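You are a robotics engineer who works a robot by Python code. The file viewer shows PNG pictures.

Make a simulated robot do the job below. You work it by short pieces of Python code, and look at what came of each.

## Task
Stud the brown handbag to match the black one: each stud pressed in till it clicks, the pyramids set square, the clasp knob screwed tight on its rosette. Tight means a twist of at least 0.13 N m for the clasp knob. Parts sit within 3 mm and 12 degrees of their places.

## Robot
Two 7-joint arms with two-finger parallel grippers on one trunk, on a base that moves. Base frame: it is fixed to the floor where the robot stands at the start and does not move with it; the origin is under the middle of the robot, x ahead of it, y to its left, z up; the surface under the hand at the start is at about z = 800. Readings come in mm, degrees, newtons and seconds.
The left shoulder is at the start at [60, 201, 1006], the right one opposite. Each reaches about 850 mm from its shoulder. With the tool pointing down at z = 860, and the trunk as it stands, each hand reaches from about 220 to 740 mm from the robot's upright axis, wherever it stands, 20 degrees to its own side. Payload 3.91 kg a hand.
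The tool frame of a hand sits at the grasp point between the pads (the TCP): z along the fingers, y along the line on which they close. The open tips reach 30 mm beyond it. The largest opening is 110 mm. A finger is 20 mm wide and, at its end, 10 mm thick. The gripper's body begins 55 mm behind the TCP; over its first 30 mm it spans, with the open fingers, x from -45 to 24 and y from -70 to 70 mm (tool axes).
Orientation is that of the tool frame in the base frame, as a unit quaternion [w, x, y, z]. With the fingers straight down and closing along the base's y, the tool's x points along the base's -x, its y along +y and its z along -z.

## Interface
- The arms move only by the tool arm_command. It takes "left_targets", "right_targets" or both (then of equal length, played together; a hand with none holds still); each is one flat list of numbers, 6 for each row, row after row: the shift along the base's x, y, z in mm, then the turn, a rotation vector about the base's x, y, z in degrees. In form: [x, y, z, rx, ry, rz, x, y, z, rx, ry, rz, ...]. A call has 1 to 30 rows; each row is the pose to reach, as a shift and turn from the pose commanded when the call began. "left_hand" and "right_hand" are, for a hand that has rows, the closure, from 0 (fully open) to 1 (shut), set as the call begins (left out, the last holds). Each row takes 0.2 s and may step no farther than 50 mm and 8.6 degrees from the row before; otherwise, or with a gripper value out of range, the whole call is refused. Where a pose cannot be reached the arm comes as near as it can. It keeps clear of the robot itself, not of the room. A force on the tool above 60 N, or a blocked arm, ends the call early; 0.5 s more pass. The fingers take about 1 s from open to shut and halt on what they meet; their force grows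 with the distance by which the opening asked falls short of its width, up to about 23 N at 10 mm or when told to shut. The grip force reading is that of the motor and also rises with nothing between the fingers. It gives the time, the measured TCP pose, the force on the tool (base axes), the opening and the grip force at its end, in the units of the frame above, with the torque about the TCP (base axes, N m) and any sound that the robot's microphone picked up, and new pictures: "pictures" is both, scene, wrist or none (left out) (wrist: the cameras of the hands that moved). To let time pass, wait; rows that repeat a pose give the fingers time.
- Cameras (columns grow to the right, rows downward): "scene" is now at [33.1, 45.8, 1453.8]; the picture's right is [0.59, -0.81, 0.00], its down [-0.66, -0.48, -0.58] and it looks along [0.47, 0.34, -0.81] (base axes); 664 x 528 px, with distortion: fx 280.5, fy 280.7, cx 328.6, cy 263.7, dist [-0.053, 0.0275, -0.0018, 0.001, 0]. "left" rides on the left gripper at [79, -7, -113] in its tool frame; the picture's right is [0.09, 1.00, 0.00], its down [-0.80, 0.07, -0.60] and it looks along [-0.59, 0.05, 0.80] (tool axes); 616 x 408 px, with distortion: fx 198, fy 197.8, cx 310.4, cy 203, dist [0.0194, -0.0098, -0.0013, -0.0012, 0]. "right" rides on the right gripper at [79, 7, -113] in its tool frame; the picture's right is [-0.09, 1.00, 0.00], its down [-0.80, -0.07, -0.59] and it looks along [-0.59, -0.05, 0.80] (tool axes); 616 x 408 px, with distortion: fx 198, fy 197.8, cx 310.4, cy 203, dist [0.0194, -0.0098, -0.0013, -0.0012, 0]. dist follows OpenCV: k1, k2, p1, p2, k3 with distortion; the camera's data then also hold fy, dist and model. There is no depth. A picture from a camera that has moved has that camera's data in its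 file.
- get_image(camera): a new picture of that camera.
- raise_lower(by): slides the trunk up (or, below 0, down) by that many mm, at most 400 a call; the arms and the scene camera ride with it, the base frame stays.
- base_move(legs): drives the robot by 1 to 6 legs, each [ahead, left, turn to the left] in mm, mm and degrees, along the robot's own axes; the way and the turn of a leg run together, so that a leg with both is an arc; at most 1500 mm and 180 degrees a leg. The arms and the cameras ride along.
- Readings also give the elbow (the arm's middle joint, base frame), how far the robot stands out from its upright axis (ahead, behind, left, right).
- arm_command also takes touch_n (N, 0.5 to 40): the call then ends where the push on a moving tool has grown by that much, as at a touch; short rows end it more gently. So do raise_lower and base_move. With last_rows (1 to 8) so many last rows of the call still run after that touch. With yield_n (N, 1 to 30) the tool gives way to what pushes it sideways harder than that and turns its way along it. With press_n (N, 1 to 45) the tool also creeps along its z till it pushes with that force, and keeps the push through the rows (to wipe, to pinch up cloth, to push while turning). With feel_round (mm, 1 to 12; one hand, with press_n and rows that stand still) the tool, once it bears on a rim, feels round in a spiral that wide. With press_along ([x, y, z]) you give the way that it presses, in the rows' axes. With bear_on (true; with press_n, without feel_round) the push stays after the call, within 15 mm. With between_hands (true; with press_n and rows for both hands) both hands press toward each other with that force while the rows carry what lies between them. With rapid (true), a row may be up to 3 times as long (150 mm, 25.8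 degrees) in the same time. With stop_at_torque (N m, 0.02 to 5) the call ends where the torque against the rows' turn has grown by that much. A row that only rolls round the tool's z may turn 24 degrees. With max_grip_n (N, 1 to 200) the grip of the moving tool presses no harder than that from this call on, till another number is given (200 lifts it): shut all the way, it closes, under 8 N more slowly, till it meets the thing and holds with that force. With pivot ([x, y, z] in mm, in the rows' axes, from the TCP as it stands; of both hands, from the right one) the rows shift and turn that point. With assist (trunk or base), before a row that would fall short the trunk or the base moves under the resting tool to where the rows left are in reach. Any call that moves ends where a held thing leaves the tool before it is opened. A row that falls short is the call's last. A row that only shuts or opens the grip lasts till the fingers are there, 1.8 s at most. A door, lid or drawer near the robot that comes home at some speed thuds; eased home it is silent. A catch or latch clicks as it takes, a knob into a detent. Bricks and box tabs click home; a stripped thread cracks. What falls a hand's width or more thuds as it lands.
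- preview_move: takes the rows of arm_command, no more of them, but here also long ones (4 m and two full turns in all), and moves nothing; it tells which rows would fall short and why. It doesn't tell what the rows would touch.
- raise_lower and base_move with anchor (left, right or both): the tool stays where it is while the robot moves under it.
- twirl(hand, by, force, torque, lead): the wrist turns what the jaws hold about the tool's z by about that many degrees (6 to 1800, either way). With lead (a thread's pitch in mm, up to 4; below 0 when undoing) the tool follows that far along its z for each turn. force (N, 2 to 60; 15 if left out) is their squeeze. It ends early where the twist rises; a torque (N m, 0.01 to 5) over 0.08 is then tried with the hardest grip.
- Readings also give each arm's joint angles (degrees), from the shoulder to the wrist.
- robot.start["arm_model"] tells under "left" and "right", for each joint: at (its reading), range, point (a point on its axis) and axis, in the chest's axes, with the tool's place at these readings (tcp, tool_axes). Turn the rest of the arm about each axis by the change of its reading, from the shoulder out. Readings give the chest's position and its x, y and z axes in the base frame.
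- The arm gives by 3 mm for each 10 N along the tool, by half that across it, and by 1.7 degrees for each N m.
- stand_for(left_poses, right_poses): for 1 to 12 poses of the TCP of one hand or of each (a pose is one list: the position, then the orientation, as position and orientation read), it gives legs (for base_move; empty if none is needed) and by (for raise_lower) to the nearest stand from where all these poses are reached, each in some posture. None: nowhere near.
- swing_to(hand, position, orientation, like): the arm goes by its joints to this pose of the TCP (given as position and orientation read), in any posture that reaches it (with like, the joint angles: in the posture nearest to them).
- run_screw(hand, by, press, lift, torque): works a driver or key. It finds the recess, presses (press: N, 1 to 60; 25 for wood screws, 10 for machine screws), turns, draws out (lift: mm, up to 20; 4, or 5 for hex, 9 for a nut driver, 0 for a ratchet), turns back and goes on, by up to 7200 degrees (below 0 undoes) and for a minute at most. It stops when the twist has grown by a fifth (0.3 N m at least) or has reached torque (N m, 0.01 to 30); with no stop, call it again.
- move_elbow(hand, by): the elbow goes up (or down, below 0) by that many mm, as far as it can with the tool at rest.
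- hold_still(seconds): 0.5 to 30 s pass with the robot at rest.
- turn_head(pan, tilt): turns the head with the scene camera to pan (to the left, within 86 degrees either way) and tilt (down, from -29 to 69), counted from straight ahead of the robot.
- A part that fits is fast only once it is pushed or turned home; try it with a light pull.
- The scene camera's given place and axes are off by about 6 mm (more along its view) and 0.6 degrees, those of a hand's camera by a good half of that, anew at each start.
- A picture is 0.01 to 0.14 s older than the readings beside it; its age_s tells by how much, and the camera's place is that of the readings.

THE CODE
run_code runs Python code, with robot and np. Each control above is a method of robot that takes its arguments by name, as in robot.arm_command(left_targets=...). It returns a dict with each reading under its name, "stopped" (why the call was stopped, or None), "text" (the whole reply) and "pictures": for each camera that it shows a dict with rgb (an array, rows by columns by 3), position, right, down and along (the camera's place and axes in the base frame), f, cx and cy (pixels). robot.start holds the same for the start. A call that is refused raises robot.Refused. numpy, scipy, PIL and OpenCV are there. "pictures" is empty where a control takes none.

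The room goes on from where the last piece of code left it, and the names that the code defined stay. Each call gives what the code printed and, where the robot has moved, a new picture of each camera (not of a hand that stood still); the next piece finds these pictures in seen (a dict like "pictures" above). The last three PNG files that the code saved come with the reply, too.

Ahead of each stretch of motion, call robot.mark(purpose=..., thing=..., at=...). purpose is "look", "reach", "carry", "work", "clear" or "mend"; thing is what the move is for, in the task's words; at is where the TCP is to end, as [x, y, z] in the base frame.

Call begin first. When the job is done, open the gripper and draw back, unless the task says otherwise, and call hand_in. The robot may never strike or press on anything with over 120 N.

Request:
begin()

```text
The code runs in /workdir/runs/start0.
time: 0.0
left_position: [347.1, 414.0, 1059.5]
left_orientation: [0.0, 0.0, 1.0, 0.0]
left_wrist_force: [-0.6, -0.7, -0.2]
left_torque: [0.03, 0.02, -0.01]
left_width: 110.0
left_finger_force: 0.1
left_joint angles: [11.9, -0.7, -8.9, 94.6, -19.1, 79.3, -18.3]
left_elbow: [55.1, 315.0, 1324.0]
right_position: [308.5, 7.5, 1136.6]
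right_orientation: [-0.001, 0.0, 1.0, 0.0]
right_wrist_force: [-0.6, 0.1, -0.9]
right_torque: [0.03, 0.0, 0.01]
right_width: 110.0
right_finger_force: 0.0
right_joint angles: [-57.1, 16.6, -7.1, 88.2, -10.7, 90.8, 51.3]
right_elbow: [112.7, -234.5, 1332.5]
trunk travel left (down, up): [-450.0, 140.0]
robot x, y, heading: [-4.3, 4.6, 0.3]
stands out: [395.0, 287.0, 484.0, 307.0]
chest position: [1.0, 1.8, 1005.7]
chest axes: [[1.0, 0.0, -0.001], [0.0, 1.0, -0.0008], [0.001, 0.0008, 1.0]]
head pan, tilt: [35.9, 54.4]
at 0 s; pictures: scene, right, left
```

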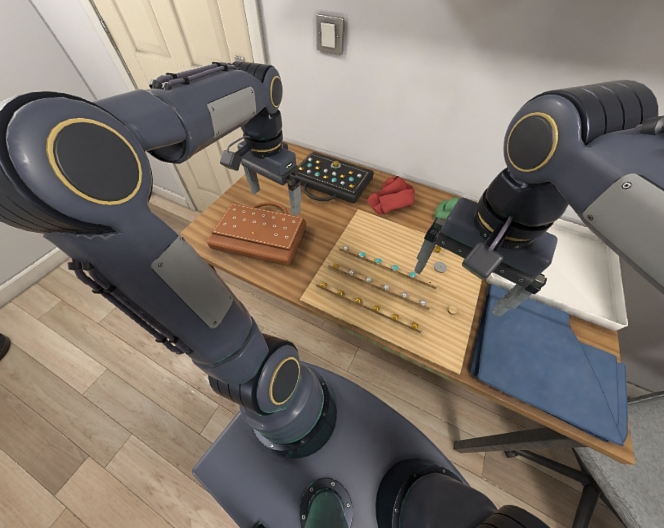

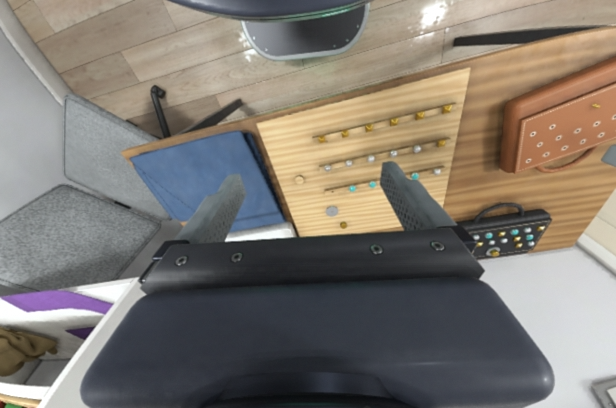

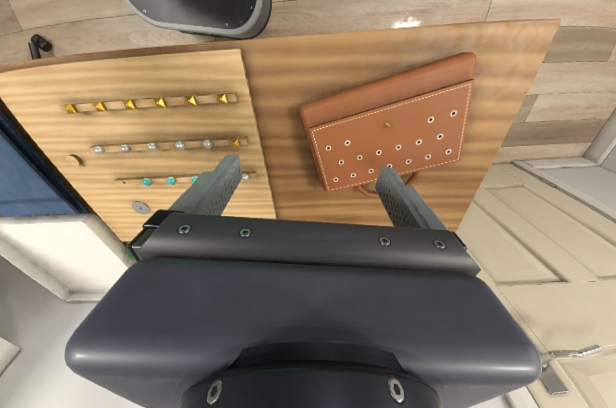

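```python
import cv2, json
from PIL import Image
print(robot.start.keys())
print({k:(v if k!='pictures' else None) for k,v in robot.start.items() if k not in('text',)})
P=robot.start['pictures']
for c in P:
    print(c,{k:v for k,v in P[c].items() if k!='rgb'})
def crop(p,x0,y0,x1,y1,s,name):
    im=p['rgb'][y0:y1,x0:x1]
    im=cv2.resize(im,None,fx=s,fy=s,interpolation=cv2.INTER_CUBIC)
    Image.fromarray(im).save(name)
crop(P['scene'],190,130,490,380,4,'a.png')
crop(P['left'],290,40,490,210,6,'b.png')
crop(P['right'],280,60,580,280,4,'c.png')
```

```text
dict_keys(['stopped', 'text', 'time', 'left_position', 'left_orientation', 'left_wrist_force', 'left_torque', 'left_width', 'left_finger_force', 'left_joint angles', 'left_elbow', 'right_position', 'right_orientation', 'right_wrist_force', 'right_torque', 'right_width', 'right_finger_force', 'right_joint angles', 'right_elbow', 'trunk travel left (down, up)', 'robot x, y, heading', 'stands out', 'chest position', 'chest axes', 'head pan, tilt', 'pictures', 'arm_model'])
{'stopped': None, 'time': 0.0, 'left_position': [347.1, 414.0, 1059.5], 'left_orientation': [0.0, 0.0, 1.0, 0.0], 'left_wrist_force': [-0.6, -0.7, -0.2], 'left_torque': [0.03, 0.02, -0.01], 'left_width': 110.0, 'left_finger_force': 0.1, 'left_joint angles': [11.9, -0.7, -8.9, 94.6, -19.1, 79.3, -18.3], 'left_elbow': [55.1, 315.0, 1324.0], 'right_position': [308.5, 7.5, 1136.6], 'right_orientation': [-0.001, 0.0, 1.0, 0.0], 'right_wrist_force': [-0.6, 0.1, -0.9], 'right_torque': [0.03, 0.0, 0.01], 'right_width': 110.0, 'right_finger_force': 0.0, 'right_joint angles': [-57.1, 16.6, -7.1, 88.2, -10.7, 90.8, 51.3], 'right_elbow': [112.7, -234.5, 1332.5], 'trunk travel left (down, up)': [-450.0, 140.0], 'robot x, y, heading': [-4.3, 4.6, 0.3], 'stands out':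 [395.0, 287.0, 484.0, 307.0], 'chest position': [1.0, 1.8, 1005.7], 'chest axes': [[1.0, 0.0, -0.001], [0.0, 1.0, -0.0008], [0.001, 0.0008, 1.0]], 'head pan, tilt': [35.9, 54.4], 'pictures': None, 'arm_model': {'left': {'at': [11.87, -0.68, -8.92, 94.64, -19.15, 79.25, -18.32], 'range': [[-129.0, 129.0], [-84.0, 118.0], [-147.0, 147.0], [2.0, 152.0], [-164.0, 164.0], [-115.0, 115.0], [-172.0, 172.0]], 'point': [[59.1, 145.5, -150.8], [59.0, 200.6, 0.5], [57.7, 235.0, 95.8], [54.7, 315.4, 318.3], [147.8, 346.3, 299.8], [345.8, 411.8, 260.5], [345.8, 411.9, 190.5]], 'axis': [[-0.001, 0.3421, 0.9397], [-0.2053, 0.9196, -0.335], [0.0126, -0.3398, -0.9404], [-0.3546, 0.8779, -0.322], [-0.9329, -0.3089, 0.1852], [-0.3143, 0.9493, 0.0004], [-0.0011, -0.0008, 1.0]], 'slides': [False, False, False, False, False, False, False], 'tcp': [346.0, 412.0, 55.5], 'tool_axes': [[-1.0, 0.0001, -0.0011], [0.0001, 1.0, 0.0008], [0.0011, 0.0008, -1.0]]}, 'right': {'at': [-57.11, 16.61, -7.14, 88.24, -10.7, 90.82, 51.29], 'range': [[-129.0, 129.0], [-84.0, 118.0], [-147.0, 147.0], [2.0, 152.0], [-164.0, 164.0], [-115.0, 115.0], [-172.0, 172.0]], 'point': [[59.1, -146.9, -151.0], [59.0, -202.2, 0.1], [74.6, -212.8, 99.7], [111.1, -237.3, 332.2], [173.5, -159.4, 333.8], [306.2, 6.1, 337.1], [306.2, 6.2, 267.1]], 'axis': [[0.001, 0.3437, -0.9391], [-0.8399, 0.51, 0.1858], [0.1543, -0.1039, 0.9826], [-0.7687, 0.6122, 0.1854], [0.6252, 0.7803, 0.0157], [-0.7804, 0.6253, -0.0002], [0.0009, 0.0009, -1.0]], 'slides': [False, False, False, False, False, False, False], 'tcp': [306.4, 6.3, 132.1], 'tool_axes': [[-1.0, -0.0001, -0.0009], [-0.0001, 1.0, 0.0009], [0.0009, 0.0009, -1.0]]}}}
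scene {'position': array([  33.1,   45.8, 1453.8]), 'right': array([ 5.863e-01, -8.101e-01,  1.000e-04]), 'down': array([-0.6597, -0.4775, -0.5804]), 'along': array([ 0.4702,  0.3402, -0.8143]), 'f': 280.5, 'cx': 328.6, 'cy': 263.7, 'fy': 280.7, 'dist': array([-0.053 ,  0.0275, -0.0018,  0.001 ,  0.    ]), 'model': 'radial', 'age_s': 0.096}
right {'position': array([ 229.9,   14.6, 1251.6]), 'right': array([0.0875, 0.9961, 0.    ]), 'down': array([ 0.8018, -0.0705,  0.5935]), 'along': array([ 0.5913, -0.0519, -0.8048]), 'f': 198.0, 'cx': 310.4, 'cy': 203.0, 'fy': 197.8, 'dist': array([ 0.0194, -0.0098, -0.0013, -0.0012,  0.    ]), 'model': 'radial', 'age_s': 0.081}
left {'position': array([ 270.8,  408.3, 1174.3]), 'right': array([-8.760e-02,  9.961e-01, -2.000e-04]), 'down': array([0.8012, 0.0706, 0.5944]), 'along': array([ 0.592 ,  0.0519, -0.8042]), 'f': 198.0, 'cx': 310.4, 'cy': 203.0, 'fy': 197.8, 'dist': array([ 0.0194, -0.0098, -0.0013, -0.0012,  0.    ]), 'model': 'radial', 'age_s': 0.108}
at 0 s; pictures: a.png, b.png, c.png
```

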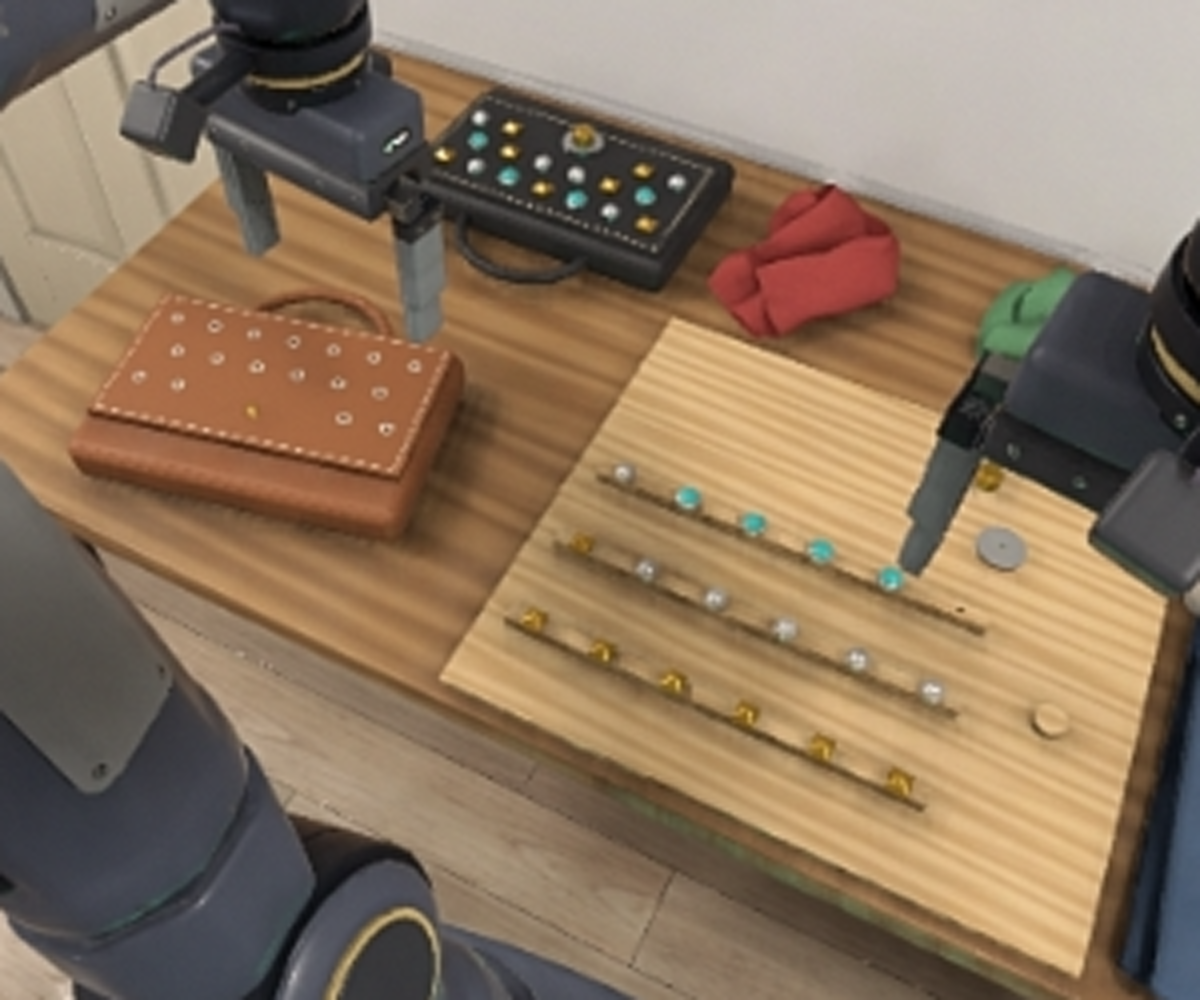

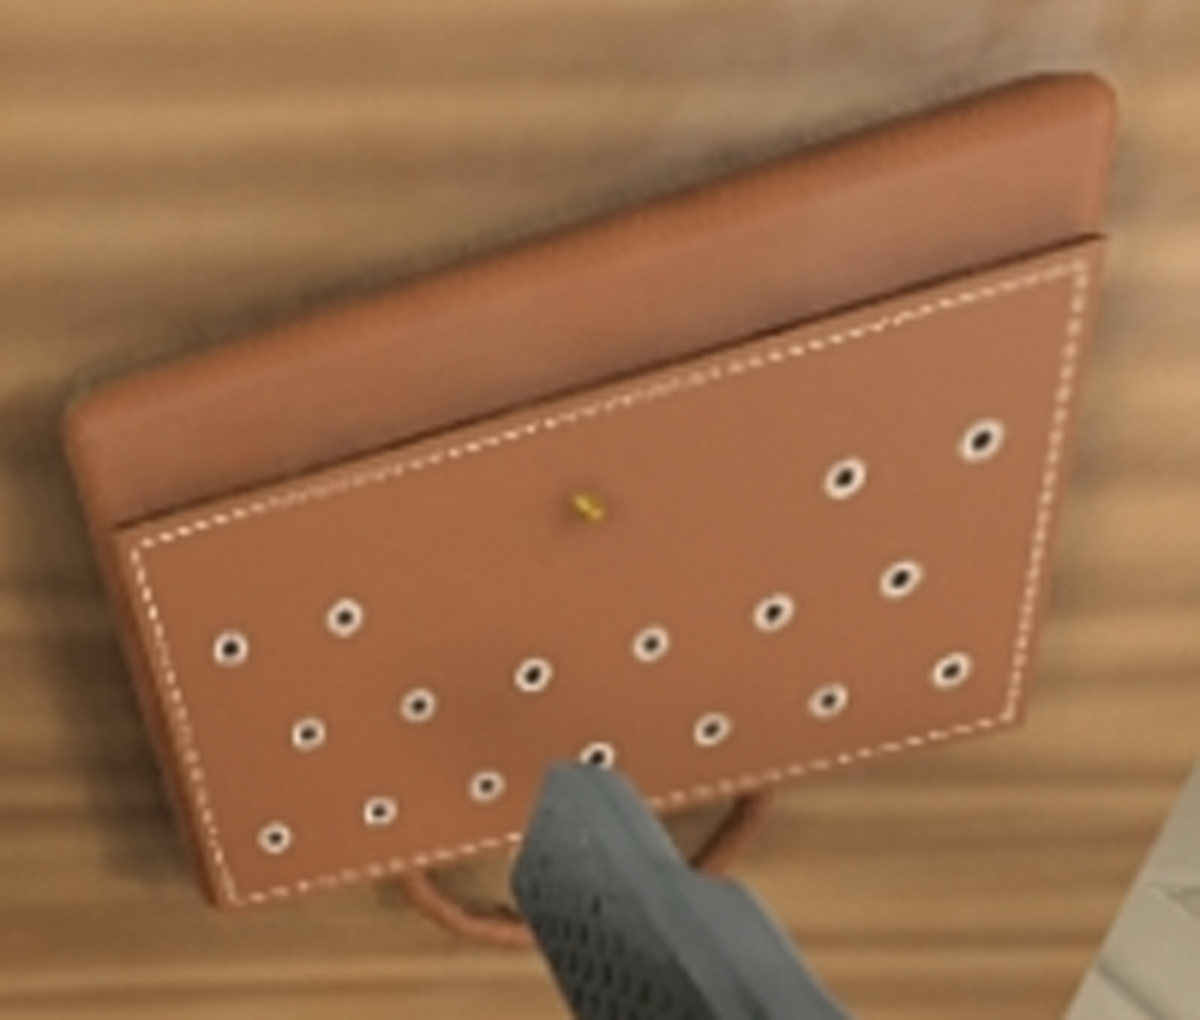

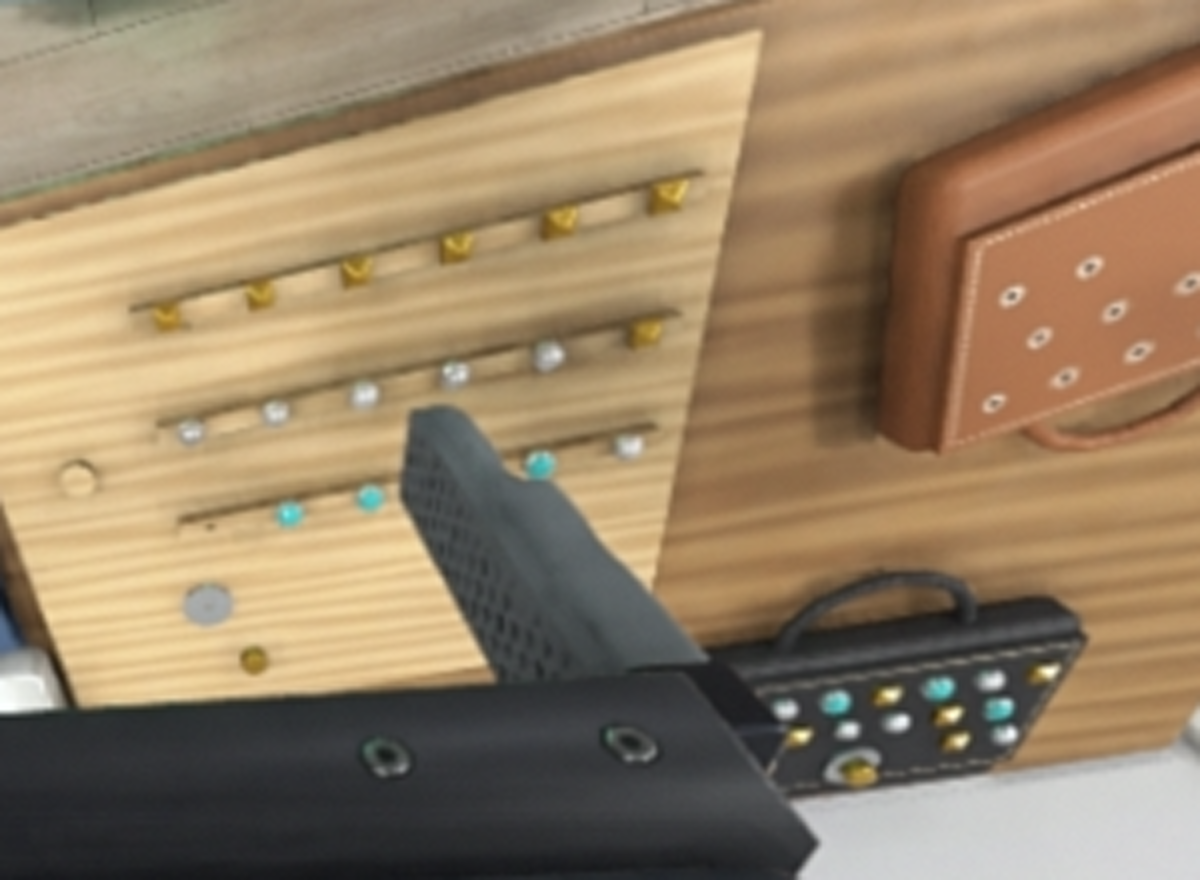

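```python
def crop(p,x0,y0,x1,y1,s,name):
    im=p['rgb'][y0:y1,x0:x1]
    im=cv2.resize(im,None,fx=s,fy=s,interpolation=cv2.INTER_LANCZOS4)
    Image.fromarray(im).save(name)
crop(P['scene'],290,145,380,205,13,'a.png')
crop(P['left'],40,70,280,230,5,'b.png')
crop(P['scene'],390,230,480,340,10,'c.png')
```

```text
at 0 s; pictures: a.png, b.png, c.png
```

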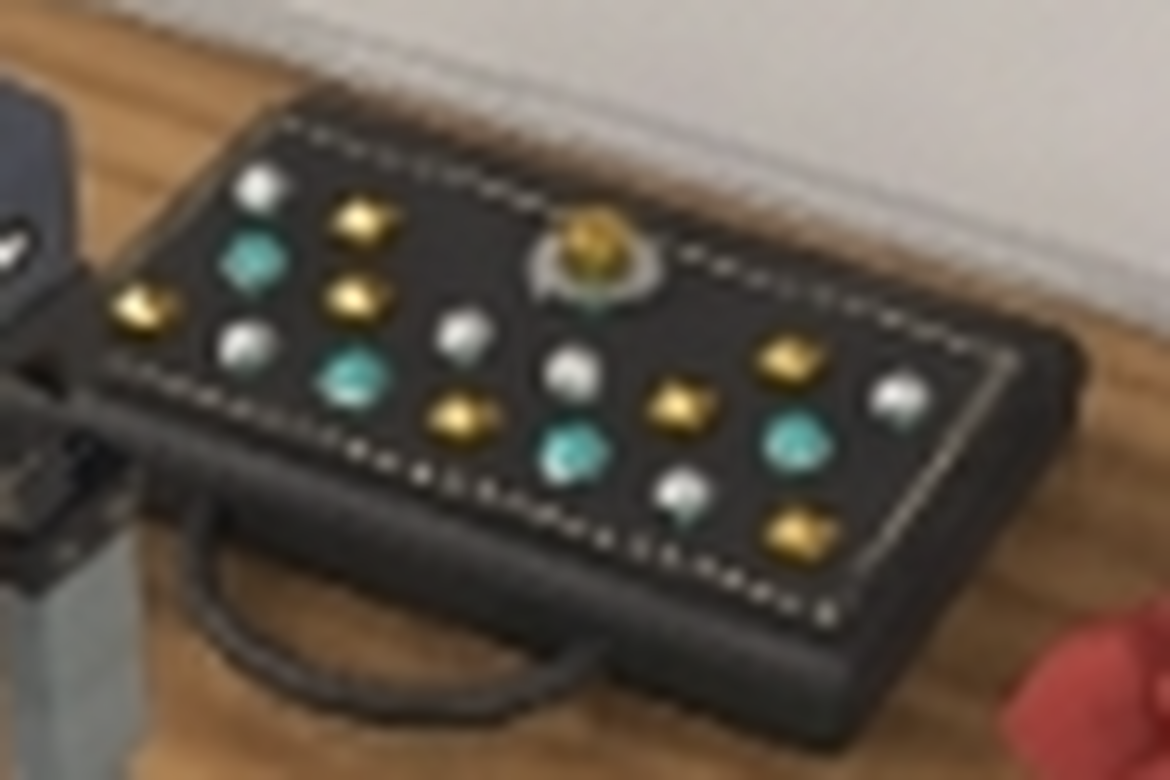

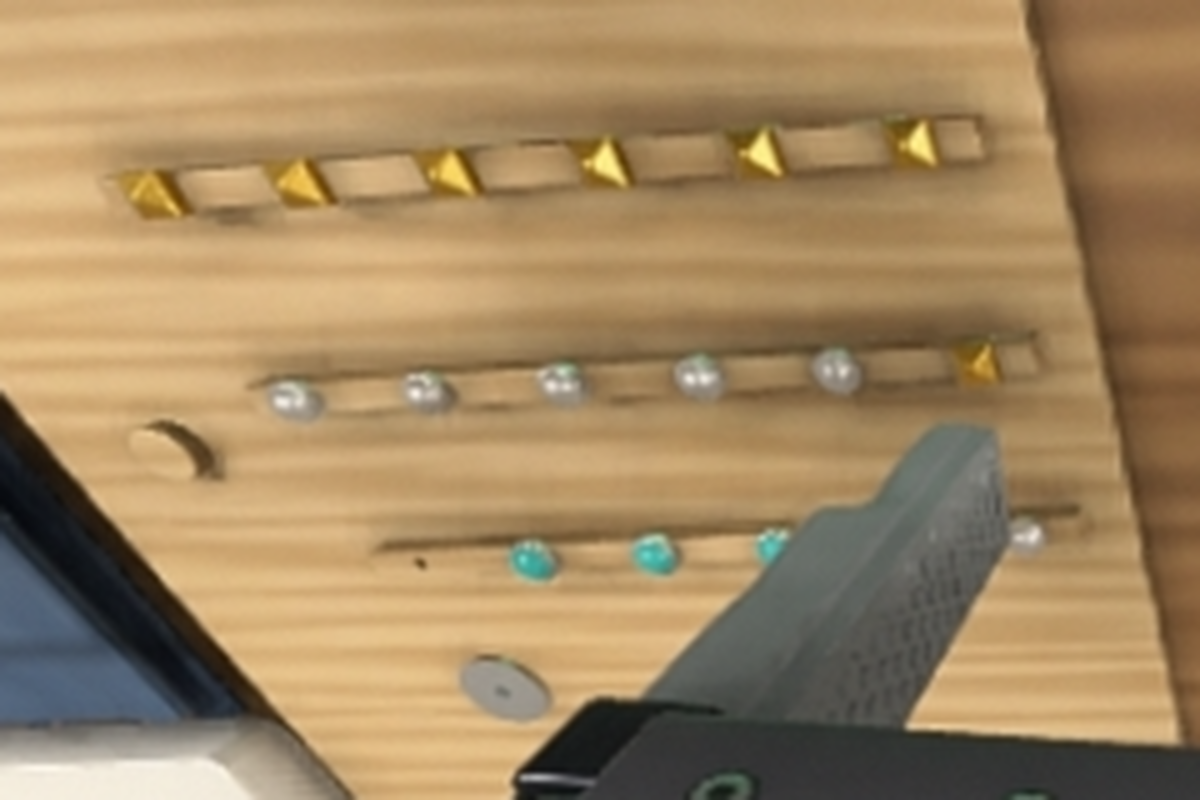

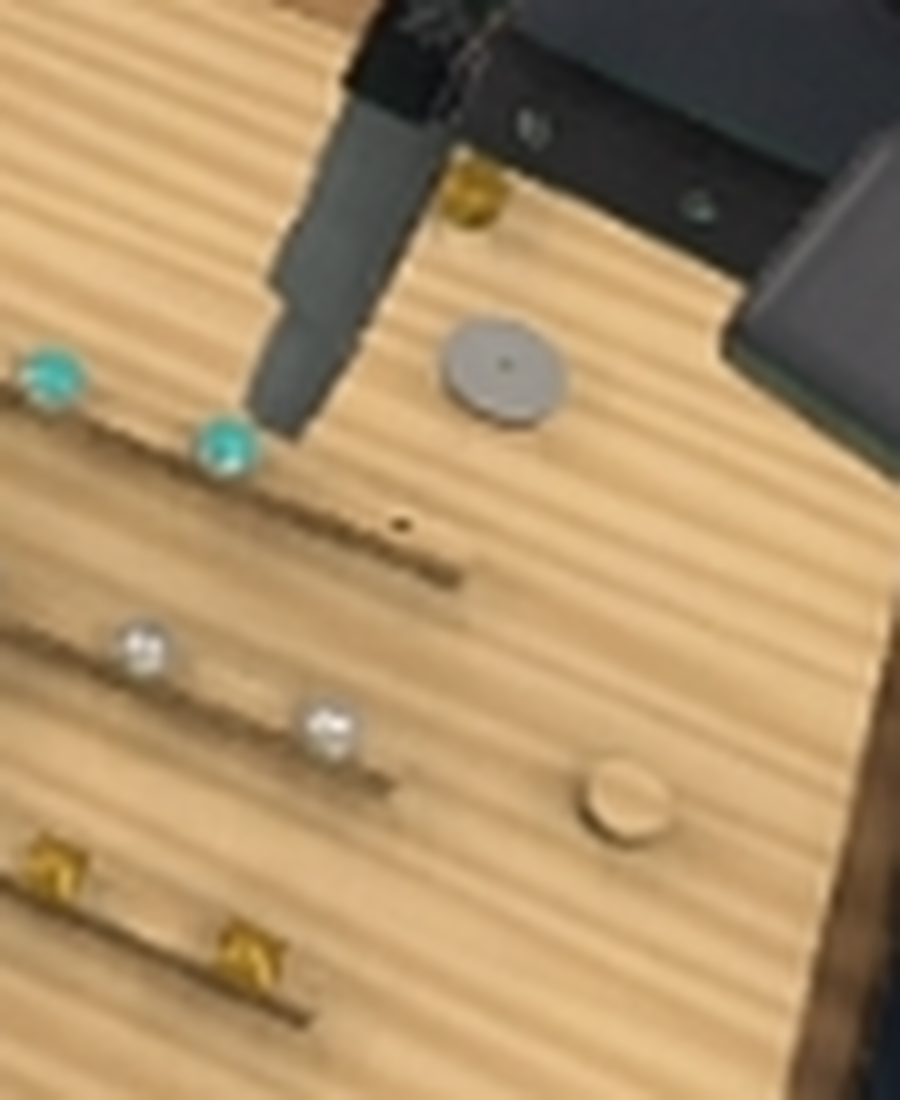

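```python
from scipy.spatial.transform import Rotation as Rot
from scipy.optimize import least_squares
def Kd(p):
    return np.array([[p['f'],0,p['cx']],[0,p['fy'],p['cy']],[0,0,1.]]),np.array(p['dist'],float)
def Rc(p):
    R=np.array([p['right'],p['down'],p['along']],float).T
    u,s,vt=np.linalg.svd(R); return u@vt
def ray(p,uv):
    K,d=Kd(p)
    n=cv2.undistortPointsIter(np.array(uv,float).reshape(-1,1,2),K,d,None,None,(3,50,1e-9)).reshape(-1,2)
    v=np.c_[n,np.ones(len(n))]@Rc(p).T
    return v/np.linalg.norm(v,axis=1)[:,None]
def proj(p,X):
    K,d=Kd(p); X=np.array(X,float).reshape(-1,3)
    Xc=(X-np.array(p['position']))@Rc(p)
    return cv2.projectPoints(Xc.reshape(-1,1,3),np.zeros(3),np.zeros(3),K,d)[0].reshape(-1,2)
def onz(p,uv,z):
    v=ray(p,uv); o=np.array(p['position'],float)
    return o+v*((z-o[2])/v[:,2])[:,None]
def tri(obs):
    A=np.zeros((3,3));b=np.zeros(3)
    for p,uv in obs:
        v=ray(p,uv)[0];M=np.eye(3)-np.outer(v,v);A+=M;b+=M@np.array(p['position'])
    X=np.linalg.solve(A,b)
    return X,[np.round(proj(p,X)[0]-uv,1) for p,uv in obs]
def cz(x,y,x0,y0,s): return np.array([(x+0.5)/s-0.5+x0,(y+0.5)/s-0.5+y0])
S=lambda x,y:cz(x,y,190,130,4)
L=lambda x,y:cz(x,y,290,40,6)
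Rr=lambda x,y:cz(x,y,280,60,4)
L2=lambda x,y:cz(x,y,40,70,5)
np.set_printoptions(precision=2,suppress=True,linewidth=160)
# holes, order: from -y to +y
hs={'A':[(415,367),(374,358),(334,350),(294,342),(254,334),(215,326),(177,318)],'B':[(380,392),(338,383),(297,375),(257,366),(217,358),(178,350)],'C':[(386,429),(344,419),(178,384),(139,376)]}
hl={'A':[(275,837),(379,811),(487,785),(597,757),(711,729),(828,700),(951,670)],'B':[(308,734),(418,705),(533,675),(651,644),(773,612),(901,579)],'C':[(231,649),(345,617),(845,478),(982,440)]}
for r in 'ABC':
    for a,b in zip(hs[r],hl[r]):
        print(r,*tri([(P['scene'],S(*a)),(P['left'],L(*b))]))
print('post',*tri([(P['scene'],S(251,411)),(P['left'],L(588,507))]))
ss=[[(900,782),(822,747),(747,714),(673,682),(602,651),(534,619)],[(932,691),(857,660),(785,629),(715,598),(646,570),(582,542)],[(960,609),(890,579),(821,551),(753,523),(688,497),(625,473)]]
sl=[[(153,194),(299,183),(449,173),(602,162),(757,152),(912,143)],[(295,400),(428,392),(562,385),(699,377),(837,370),(977,363)],[(420,563),(534,560),(655,554),None,None,(1025,536)]]
sr=[[(167,317),(260,295),(356,271),(456,247),(560,221),(668,195)],[(190,431),(276,412),(365,394),(455,374),(549,354),(645,333)],[(210,526),(290,514),(371,497),None,(540,464),(628,445)]]
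for i in range(3):
    for j in range(6):
        o=[(P['scene'],S(*ss[i][j]))]
        if sl[i][j]:o.append((P['left'],L2(*sl[i][j])))
        if sr[i][j]:o.append((P['right'],Rr(*sr[i][j])))
        if len(o)>1: print(i,j,*tri(o))
print('ros',*tri([(P['scene'],S(1002,549)),(P['left'],L2(504,690)),(P['right'],Rr(208,605))]))
print('knob',*tri([(P['scene'],S(988,477)),(P['right'],Rr(254,660))]))
print('ped',*tri([(P['scene'],S(1051,719)),(P['left'],L2(165,452)),(P['right'],Rr(77,479))]))
print('blackknob',*tri([(P['scene'],S(583,134)),(P['right'],Rr(859,774))]))
print('blackG',*tri([(P['scene'],S(443,154)),(P['right'],Rr(1045,672))]))
print('boardcorner',*tri([(P['scene'],S(441,679)),(P['right'],Rr(762,30))]))
```

```text
A [445.29 470.49 853.91] [array([ 0.5, -0.6]), array([ 0.4, -1.2])]
A [433.39 500.13 855.07] [array([ 0.5, -0.5]), array([ 0.5, -1.1])]
A [422.94 530.92 853.59] [array([ 0.6, -0.4]), array([ 0.6, -1. ])]
A [411.23 560.71 853.85] [array([ 0.6, -0.3]), array([ 0.8, -1. ])]
A [399.8  591.08 853.71] [array([ 0.7, -0.3]), array([ 1.1, -1.1])]
A [388.84 621.87 852.85] [array([ 0.9, -0.1]), array([ 1.5, -1. ])]
A [378.79 654.67 850.1 ] [array([0.8, 0. ]), array([ 1.6, -0.8])]
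B [411.09 474.74 853.75] [array([ 0.6, -0.5]), array([ 0.5, -1.2])]
B [398.92 504.16 855.27] [array([ 0.7, -0.4]), array([ 0.7, -1.2])]
B [387.98 534.89 853.87] [array([ 0.7, -0.4]), array([ 0.9, -1.2])]
B [376.62 564.69 854.37] [array([ 0.7, -0.2]), array([ 1.1, -1.1])]
B [365.7  595.77 852.87] [array([ 0.9, -0.1]), array([ 1.5, -1.1])]
B [355.38 628.41 849.97] [array([0.8, 0. ]), array([ 1.6, -0.9])]
C [388.58 449.42 851.25] [array([ 0.7, -0.5]), array([ 0.7, -1.4])]
C [377.03 479.17 852.22] [array([ 0.6, -0.4]), array([ 0.7, -1.2])]
C [331.47 602.06 849.89] [array([1., 0.]), array([ 1.9, -1.1])]
C [320.72 634.42 847.17] [array([0.9, 0.1]), array([ 1.9, -0.8])]
post [342.52 536.19 854.24] [array([ 0.9, -0.2]), array([ 1.4, -1.4])]
0 0 [372.91  30.39 824.84] [array([2.4, 0.4]), array([ 0.6, -0.5]), array([ 2.1, -0.8])]
0 1 [365.71  79.78 824.72] [array([2.2, 0.4]), array([ 0.7, -0.4]), array([ 2. , -0.8])]
0 2 [358.28 128.9  824.43] [array([1.9, 0.4]), array([ 0.8, -0.5]), array([ 1.8, -0.6])]
0 3 [350.61 178.47 824.39] [array([1.9, 0.2]), array([ 0.9, -0.5]), array([ 1.8, -0.8])]
0 4 [342.89 227.9  824.45] [array([1.7, 0.1]), array([ 1. , -0.7]), array([ 1.6, -0.7])]
0 5 [335.52 277.14 825.71] [array([1.6, 0.2]), array([ 1. , -0.7]), array([ 1.7, -0.6])]
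1 0 [440.75  40.65 825.51] [array([2.6, 0.3]), array([ 0.5, -0.6]), array([ 2.1, -0.8])]
1 1 [433.16  90.13 825.47] [array([2.3, 0.1]), array([ 0.7, -0.7]), array([ 1.9, -0.8])]
1 2 [425.88 139.51 826.32] [array([2.1, 0. ]), array([ 0.8, -0.6]), array([ 1.7, -0.9])]
1 3 [418.73 188.72 826.35] [array([1.9, 0.3]), array([ 0.8, -0.3]), array([ 1.8, -0.7])]
1 4 [411.34 238.11 826.27] [array([2. , 0.1]), array([ 0.9, -0.5]), array([ 1.8, -0.9])]
1 5 [404.83 287.18 825.28] [array([1.6, 0.1]), array([ 0.9, -0.3]), array([ 1.6, -0.8])]
2 0 [509.54  51.39 823.28] [array([2.6, 0.2]), array([ 0.4, -0.4]), array([ 2.1, -0.8])]
2 1 [501.97 100.59 826.59] [array([ 2.3, -0.1]), array([ 0.6, -0.3]), array([ 1.8, -1.1])]
2 2 [494.36 149.63 826.88] [array([ 2.1, -0. ]), array([ 0.6, -0.4]), array([ 1.6, -0.9])]
2 4 [504.43 265.01 789.01] [array([ 0. , -0.1]), array([-0.1, -0.2])]
2 5 [472.56 296.76 826.47] [array([ 1.7, -0.1]), array([ 0.8, -0.6]), array([ 1.5, -0.8])]
ros [581.45  48.66 813.92] [array([ 2.5, -0.3]), array([ 0.3, -0.7]), array([ 1.7, -0.9])]
knob [776.48  97.88 663.34] [array([ 0.5, -0.8]), array([-0. , -0.9])]
ped [471.29 -29.81 817.57] [array([2.7, 0.5]), array([ 0.1, -0.4]), array([ 2.3, -0.8])]
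blackknob [773.38 547.52 839.03] [array([ 0.8, -1.1]), array([ 0.1, -1.6])]
blackG [678.49 637.06 834.11] [array([ 0.4, -0.9]), array([-0.1, -1.2])]
boardcorner [274.09 313.81 796.52] [array([0. , 0.1]), array([0.1, 0.1])]
at 0 s; pictures: none, as the robot has not moved
```

```python
Q0=Rot.from_quat([0,1,0,0])  # scipy xyzw : tool down, closing along y
def Ryaw(y): return Rot.from_euler('z',y,degrees=True)*Q0
def q2R(q): return Rot.from_quat([q[1],q[2],q[3],q[0]])
def R2q(R): q=R.as_quat(); return [q[3],q[0],q[1],q[2]]
def yaw_of(q):
    y=q2R(q).as_matrix()[:,1]; return np.degrees(np.arctan2(-y[0],y[1]))
st=robot.start
for name,pos,yw in [('s00',[373,30,855],8.6),('s20',[502,100,855],8.6),('ros',[581,49,845],0),('knob',[635,65,850],0),('A6',[379,655,885],20),('A0',[445,470,885],20),('C3',[321,634,885],20),('s05',[335,277,855],8.6)]:
    d=np.array(pos)-np.array(st['left_position'])
    r=robot.preview_move(left_targets=[float(x) for x in list(d)+[0,0,yw]])
    print(name,r['text'])
print(robot.preview_move(right_targets=[0,-260,-20,0,0,0])['text'])
```

```text
s00 every row is in reach
s20 every row is in reach
ros every row is in reach
knob every row is in reach
A6 every row is in reach
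A0 every row is in reach
C3 every row is in reach
s05 every row is in reach
every row is in reach
at 0 s; pictures: scene
```

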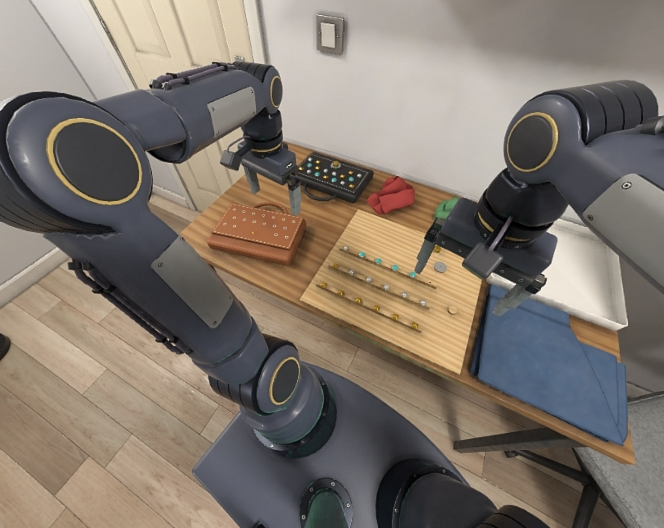

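```python
CMD={'p':np.array(st['left_position'],float),'yaw':0.0}
LOG=[]; VIEWS=[]
def curve(pts,rad=40):
    pts=[np.array(p,float) for p in pts]
    out=[pts[0]]
    for i in range(1,len(pts)-1):
        a,b,c=pts[i-1],pts[i],pts[i+1]
        la,lc=np.linalg.norm(b-a),np.linalg.norm(c-b)
        r=rad[i-1] if hasattr(rad,'__len__') else rad
        ra=min(r,la*(0.5 if i>1 else 0.8)); rc=min(r,lc*(0.5 if i<len(pts)-2 else 0.8))
        p0=b+(a-b)/la*ra; p2=b+(c-b)/lc*rc
        for t in np.linspace(0,1,15): out.append((1-t)**2*p0+2*t*(1-t)*b+t*t*p2)
    out.append(pts[-1]); return np.array(out)
def sample(C,vmax=42,acc=14,n=None):
    s=np.r_[0,np.cumsum(np.linalg.norm(np.diff(C,axis=0),axis=1))]; Ltot=s[-1]
    def prof(n): return np.array([min(vmax,acc*(i+0.6),acc*(n-i-0.4)) for i in range(n)])
    if n is None:
        n=1
        while prof(n).sum()<Ltot: n+=1
    v=prof(n); u=np.cumsum(v)/v.sum()
    return np.array([[np.interp(x*Ltot,s,C[:,k]) for k in range(3)] for x in u]),u
def rows_to(way,yaw=None,rad=40,vmax=42,acc=14,nmin=1,ywin=(0,1)):
    if yaw is None: yaw=CMD['yaw']
    C=curve([CMD['p']]+list(way),rad)
    Pn,u=sample(C,vmax,acc)
    n=max(len(Pn),nmin)
    while True:
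        Pn,u=sample(C,vmax,acc,n)
        w=np.clip((u-ywin[0])/(ywin[1]-ywin[0]),0,1)
        ys=w*(yaw-CMD['yaw'])
        if np.abs(np.diff(np.r_[0,ys])).max()<=8.4 or n>=30: break
        n+=1
    return np.c_[Pn-CMD['p'],np.zeros((n,2)),ys]
def show(r,h='left'):
    print('t',r['time'],'stop',r['stopped'],'pos',r[h+'_position'],'yaw %.2f'%yaw_of(r[h+'_orientation']),'q',r[h+'_orientation'],'F',r[h+'_wrist_force'],'T',r[h+'_torque'],'w',r[h+'_width'],'ff',r[h+'_finger_force'])
    ex=[l for l in r['text'].split('\n') if not any(l.startswith(k) for k in ('time','left_','right_','trunk travel','robot x','stands out','chest','head pan'))]
    if ex: print('   ',ex)
def send(rows,hand=None,pics='none',quiet=False,**kw):
    rows=np.array(rows,float).reshape(-1,6)
    a=dict(left_targets=[round(float(x),3) for x in rows.ravel()],pictures=pics,**kw)
    if hand is not None: a['left_hand']=float(hand)
    r=robot.arm_command(**a)
    CMD['p']=CMD['p']+rows[-1,:3]; CMD['yaw']+=rows[-1,5]
    LOG.append((CMD['p'].copy(),CMD['yaw'],{k:v for k,v in r.items() if k!='pictures'}))
    if not quiet: print('cmd',CMD['p'],round(CMD['yaw'],2)); show(r)
    return r
def go(way,yaw=None,hand=None,pics='none',rad=40,vmax=42,acc=14,nmin=1,ywin=(0,1),**kw):
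    return send(rows_to(way,yaw,rad,vmax,acc,nmin,ywin),hand,pics,**kw)
def clo(w): return 1-w/110.
def snap(tag,r):
    g=robot.get_image(camera='left')
    p=g['pictures']['left'] if 'pictures' in g else g
    p=dict(p); p['tag']=tag; p['tcp']=np.array(r['left_position']); p['q']=r['left_orientation']; p['cmd']=CMD['p'].copy(); p['cyaw']=CMD['yaw']; p['w']=r['left_width']
    VIEWS.append(p); return p
rows=rows_to([[335,277,925]],8.6,nmin=9)
rr,u=sample(np.array([[0,0,0],[0,-260,-20.]]),n=len(rows))
print(len(rows),np.abs(np.diff(rr,axis=0)).max())
robot.mark(purpose='reach',thing='gold pyramid stud',at=[335,277,925])
r=send(rows,hand=clo(32),right_targets=[round(float(x),2) for x in np.c_[rr,np.zeros((len(rr),3))].ravel()])
show(r,'right')
v=snap('s05_high',r)
print({k:x for k,x in v.items() if k!='rgb'})
crop(v,110,0,510,260,3,'a.png')
```

```text
9 41.935483870967744
cmd [335. 277. 925.] 8.6
t 3.0 stop None pos [337.8, 274.9, 923.7] yaw 8.49 q [-0.001, -0.074, 0.997, 0.0] F [-0.4, -0.1, 0.4] T [0.02, 0.0, 0.01] w 32.2 ff 0.1
    ["left joints allow a turn about the tool's z of: [190.0, -150.0]", "right joints allow a turn about the tool's z of: [160.0, -220.0]"]
t 3.0 stop None pos [310.1, -252.6, 1117.2] yaw 0.00 q [-0.001, 0.0, 1.0, -0.001] F [-0.6, -0.6, 0.1] T [0.01, 0.02, 0.01] w 110.0 ff 0.0
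    ["left joints allow a turn about the tool's z of: [190.0, -150.0]", "right joints allow a turn about the tool's z of: [160.0, -220.0]"]
{'position': array([ 262.8,  258.9, 1037.7]), 'right': array([-0.23,  0.97,  0.  ]), 'down': array([0.78, 0.19, 0.59]), 'along': array([ 0.57,  0.14, -0.81]), 'f': 198.0, 'cx': 310.4, 'cy': 203.0, 'fy': 197.8, 'dist': array([ 0.02, -0.01, -0.  , -0.  ,  0.  ]), 'model': 'radial', 'age_s': 0.096, 'tag': 's05_high', 'tcp': array([337.8, 274.9, 923.7]), 'q': [-0.001, -0.074, 0.997, 0.0], 'cmd': array([335., 277., 925.]), 'cyaw': np.float64(8.599999999999998), 'w': 32.2}
at 3 s; pictures: scene, right, left, a.png
```

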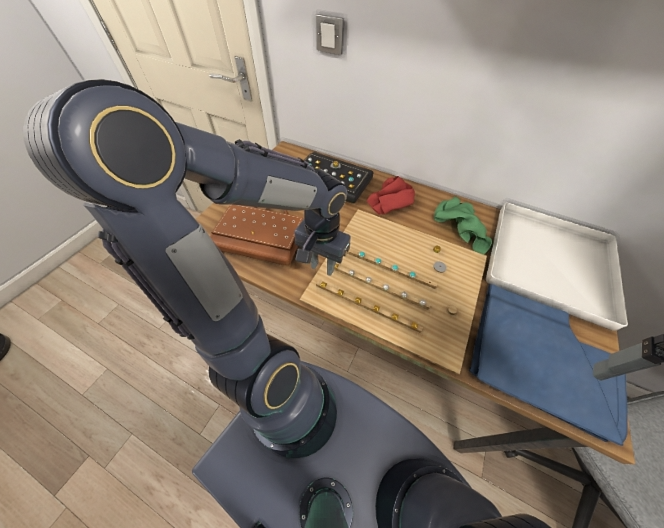

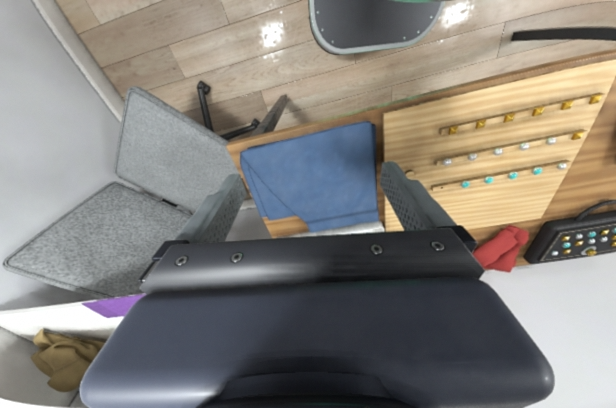

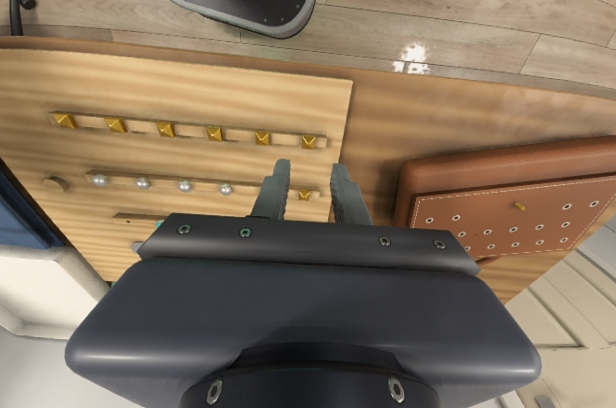

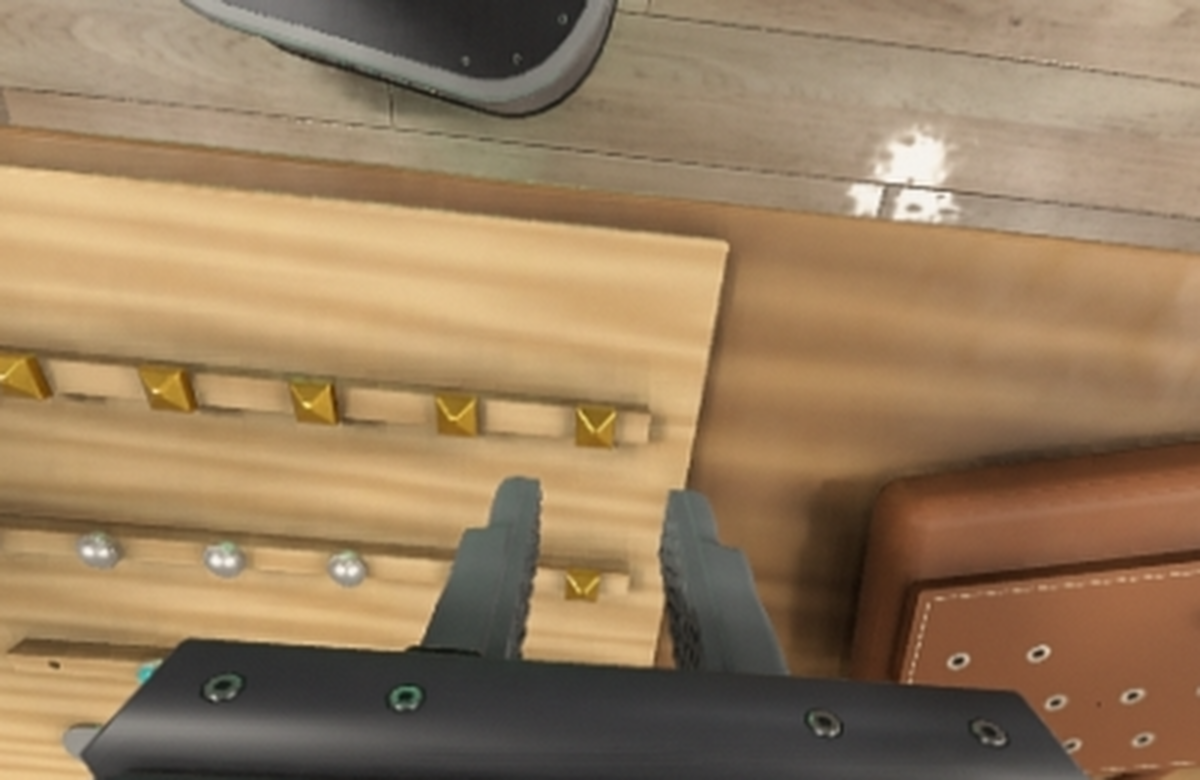

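```python
np.set_printoptions(precision=3,suppress=True,linewidth=160)
print(r['text'])
print(v['position'],v['right'],v['down'],v['along'])
g=[robot.get_image(camera='left') for i in range(3)]
print(g[0].keys())
ims=[x['pictures']['left'] for x in g]
for x in ims: print(x['position'],x['along'],np.abs(x['rgb'].astype(int)-v['rgb']).mean())
crop(v,35,100,185,235,8,'a.png')
crop(v,245,120,365,220,10,'b.png')
crop(v,400,180,616,270,5,'c.png')
```

```text
time: 3.0
left_position: [337.8, 274.9, 923.7]
left_orientation: [-0.001, -0.074, 0.997, 0.0]
left_wrist_force: [-0.4, -0.1, 0.4]
left_torque: [0.02, 0.0, 0.01]
left_width: 32.2
left_finger_force: 0.1
left_joint angles: [3.9, 5.9, -1.8, 122.6, -25.3, 52.5, 18.6]
left_elbow: [92.3, 316.5, 1319.0]
right_position: [310.1, -252.6, 1117.2]
right_orientation: [-0.001, 0.0, 1.0, -0.001]
right_wrist_force: [-0.6, -0.6, 0.1]
right_torque: [0.01, 0.02, 0.01]
right_width: 110.0
right_finger_force: 0.0
right_joint angles: [-39.0, -10.3, -21.0, 102.7, -22.7, 93.4, 18.4]
right_elbow: [13.1, -350.0, 1304.2]
left joints allow a turn about the tool's z of: [190.0, -150.0]
right joints allow a turn about the tool's z of: [160.0, -220.0]
trunk travel left (down, up): [-450.0, 140.0]
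robot x, y, heading: [-4.3, 4.6, 0.3]
stands out: [387.0, 287.0, 384.0, 424.0]
chest position: [1.3, 0.3, 1004.7]
chest axes: [[1.0, 0.0, -0.0009], [0.0, 1.0, 0.0], [0.0009, 0.0, 1.0]]
head pan, tilt: [35.9, 54.4]
[ 262.8  258.9 1037.7] [-0.233  0.973  0.001] [0.785 0.187 0.591] [ 0.574  0.139 -0.807]
dict_keys(['stopped', 'text', 'taken', 'pictures'])
[ 262.8  258.9 1037.7] [ 0.574  0.139 -0.807] 4.388213808250573
[ 262.8  258.9 1037.7] [ 0.574  0.139 -0.807] 3.10849434470758
[ 262.8  258.9 1037.7] [ 0.574  0.139 -0.807] 4.015870363296834
at 3 s; pictures: a.png, b.png, c.png
```

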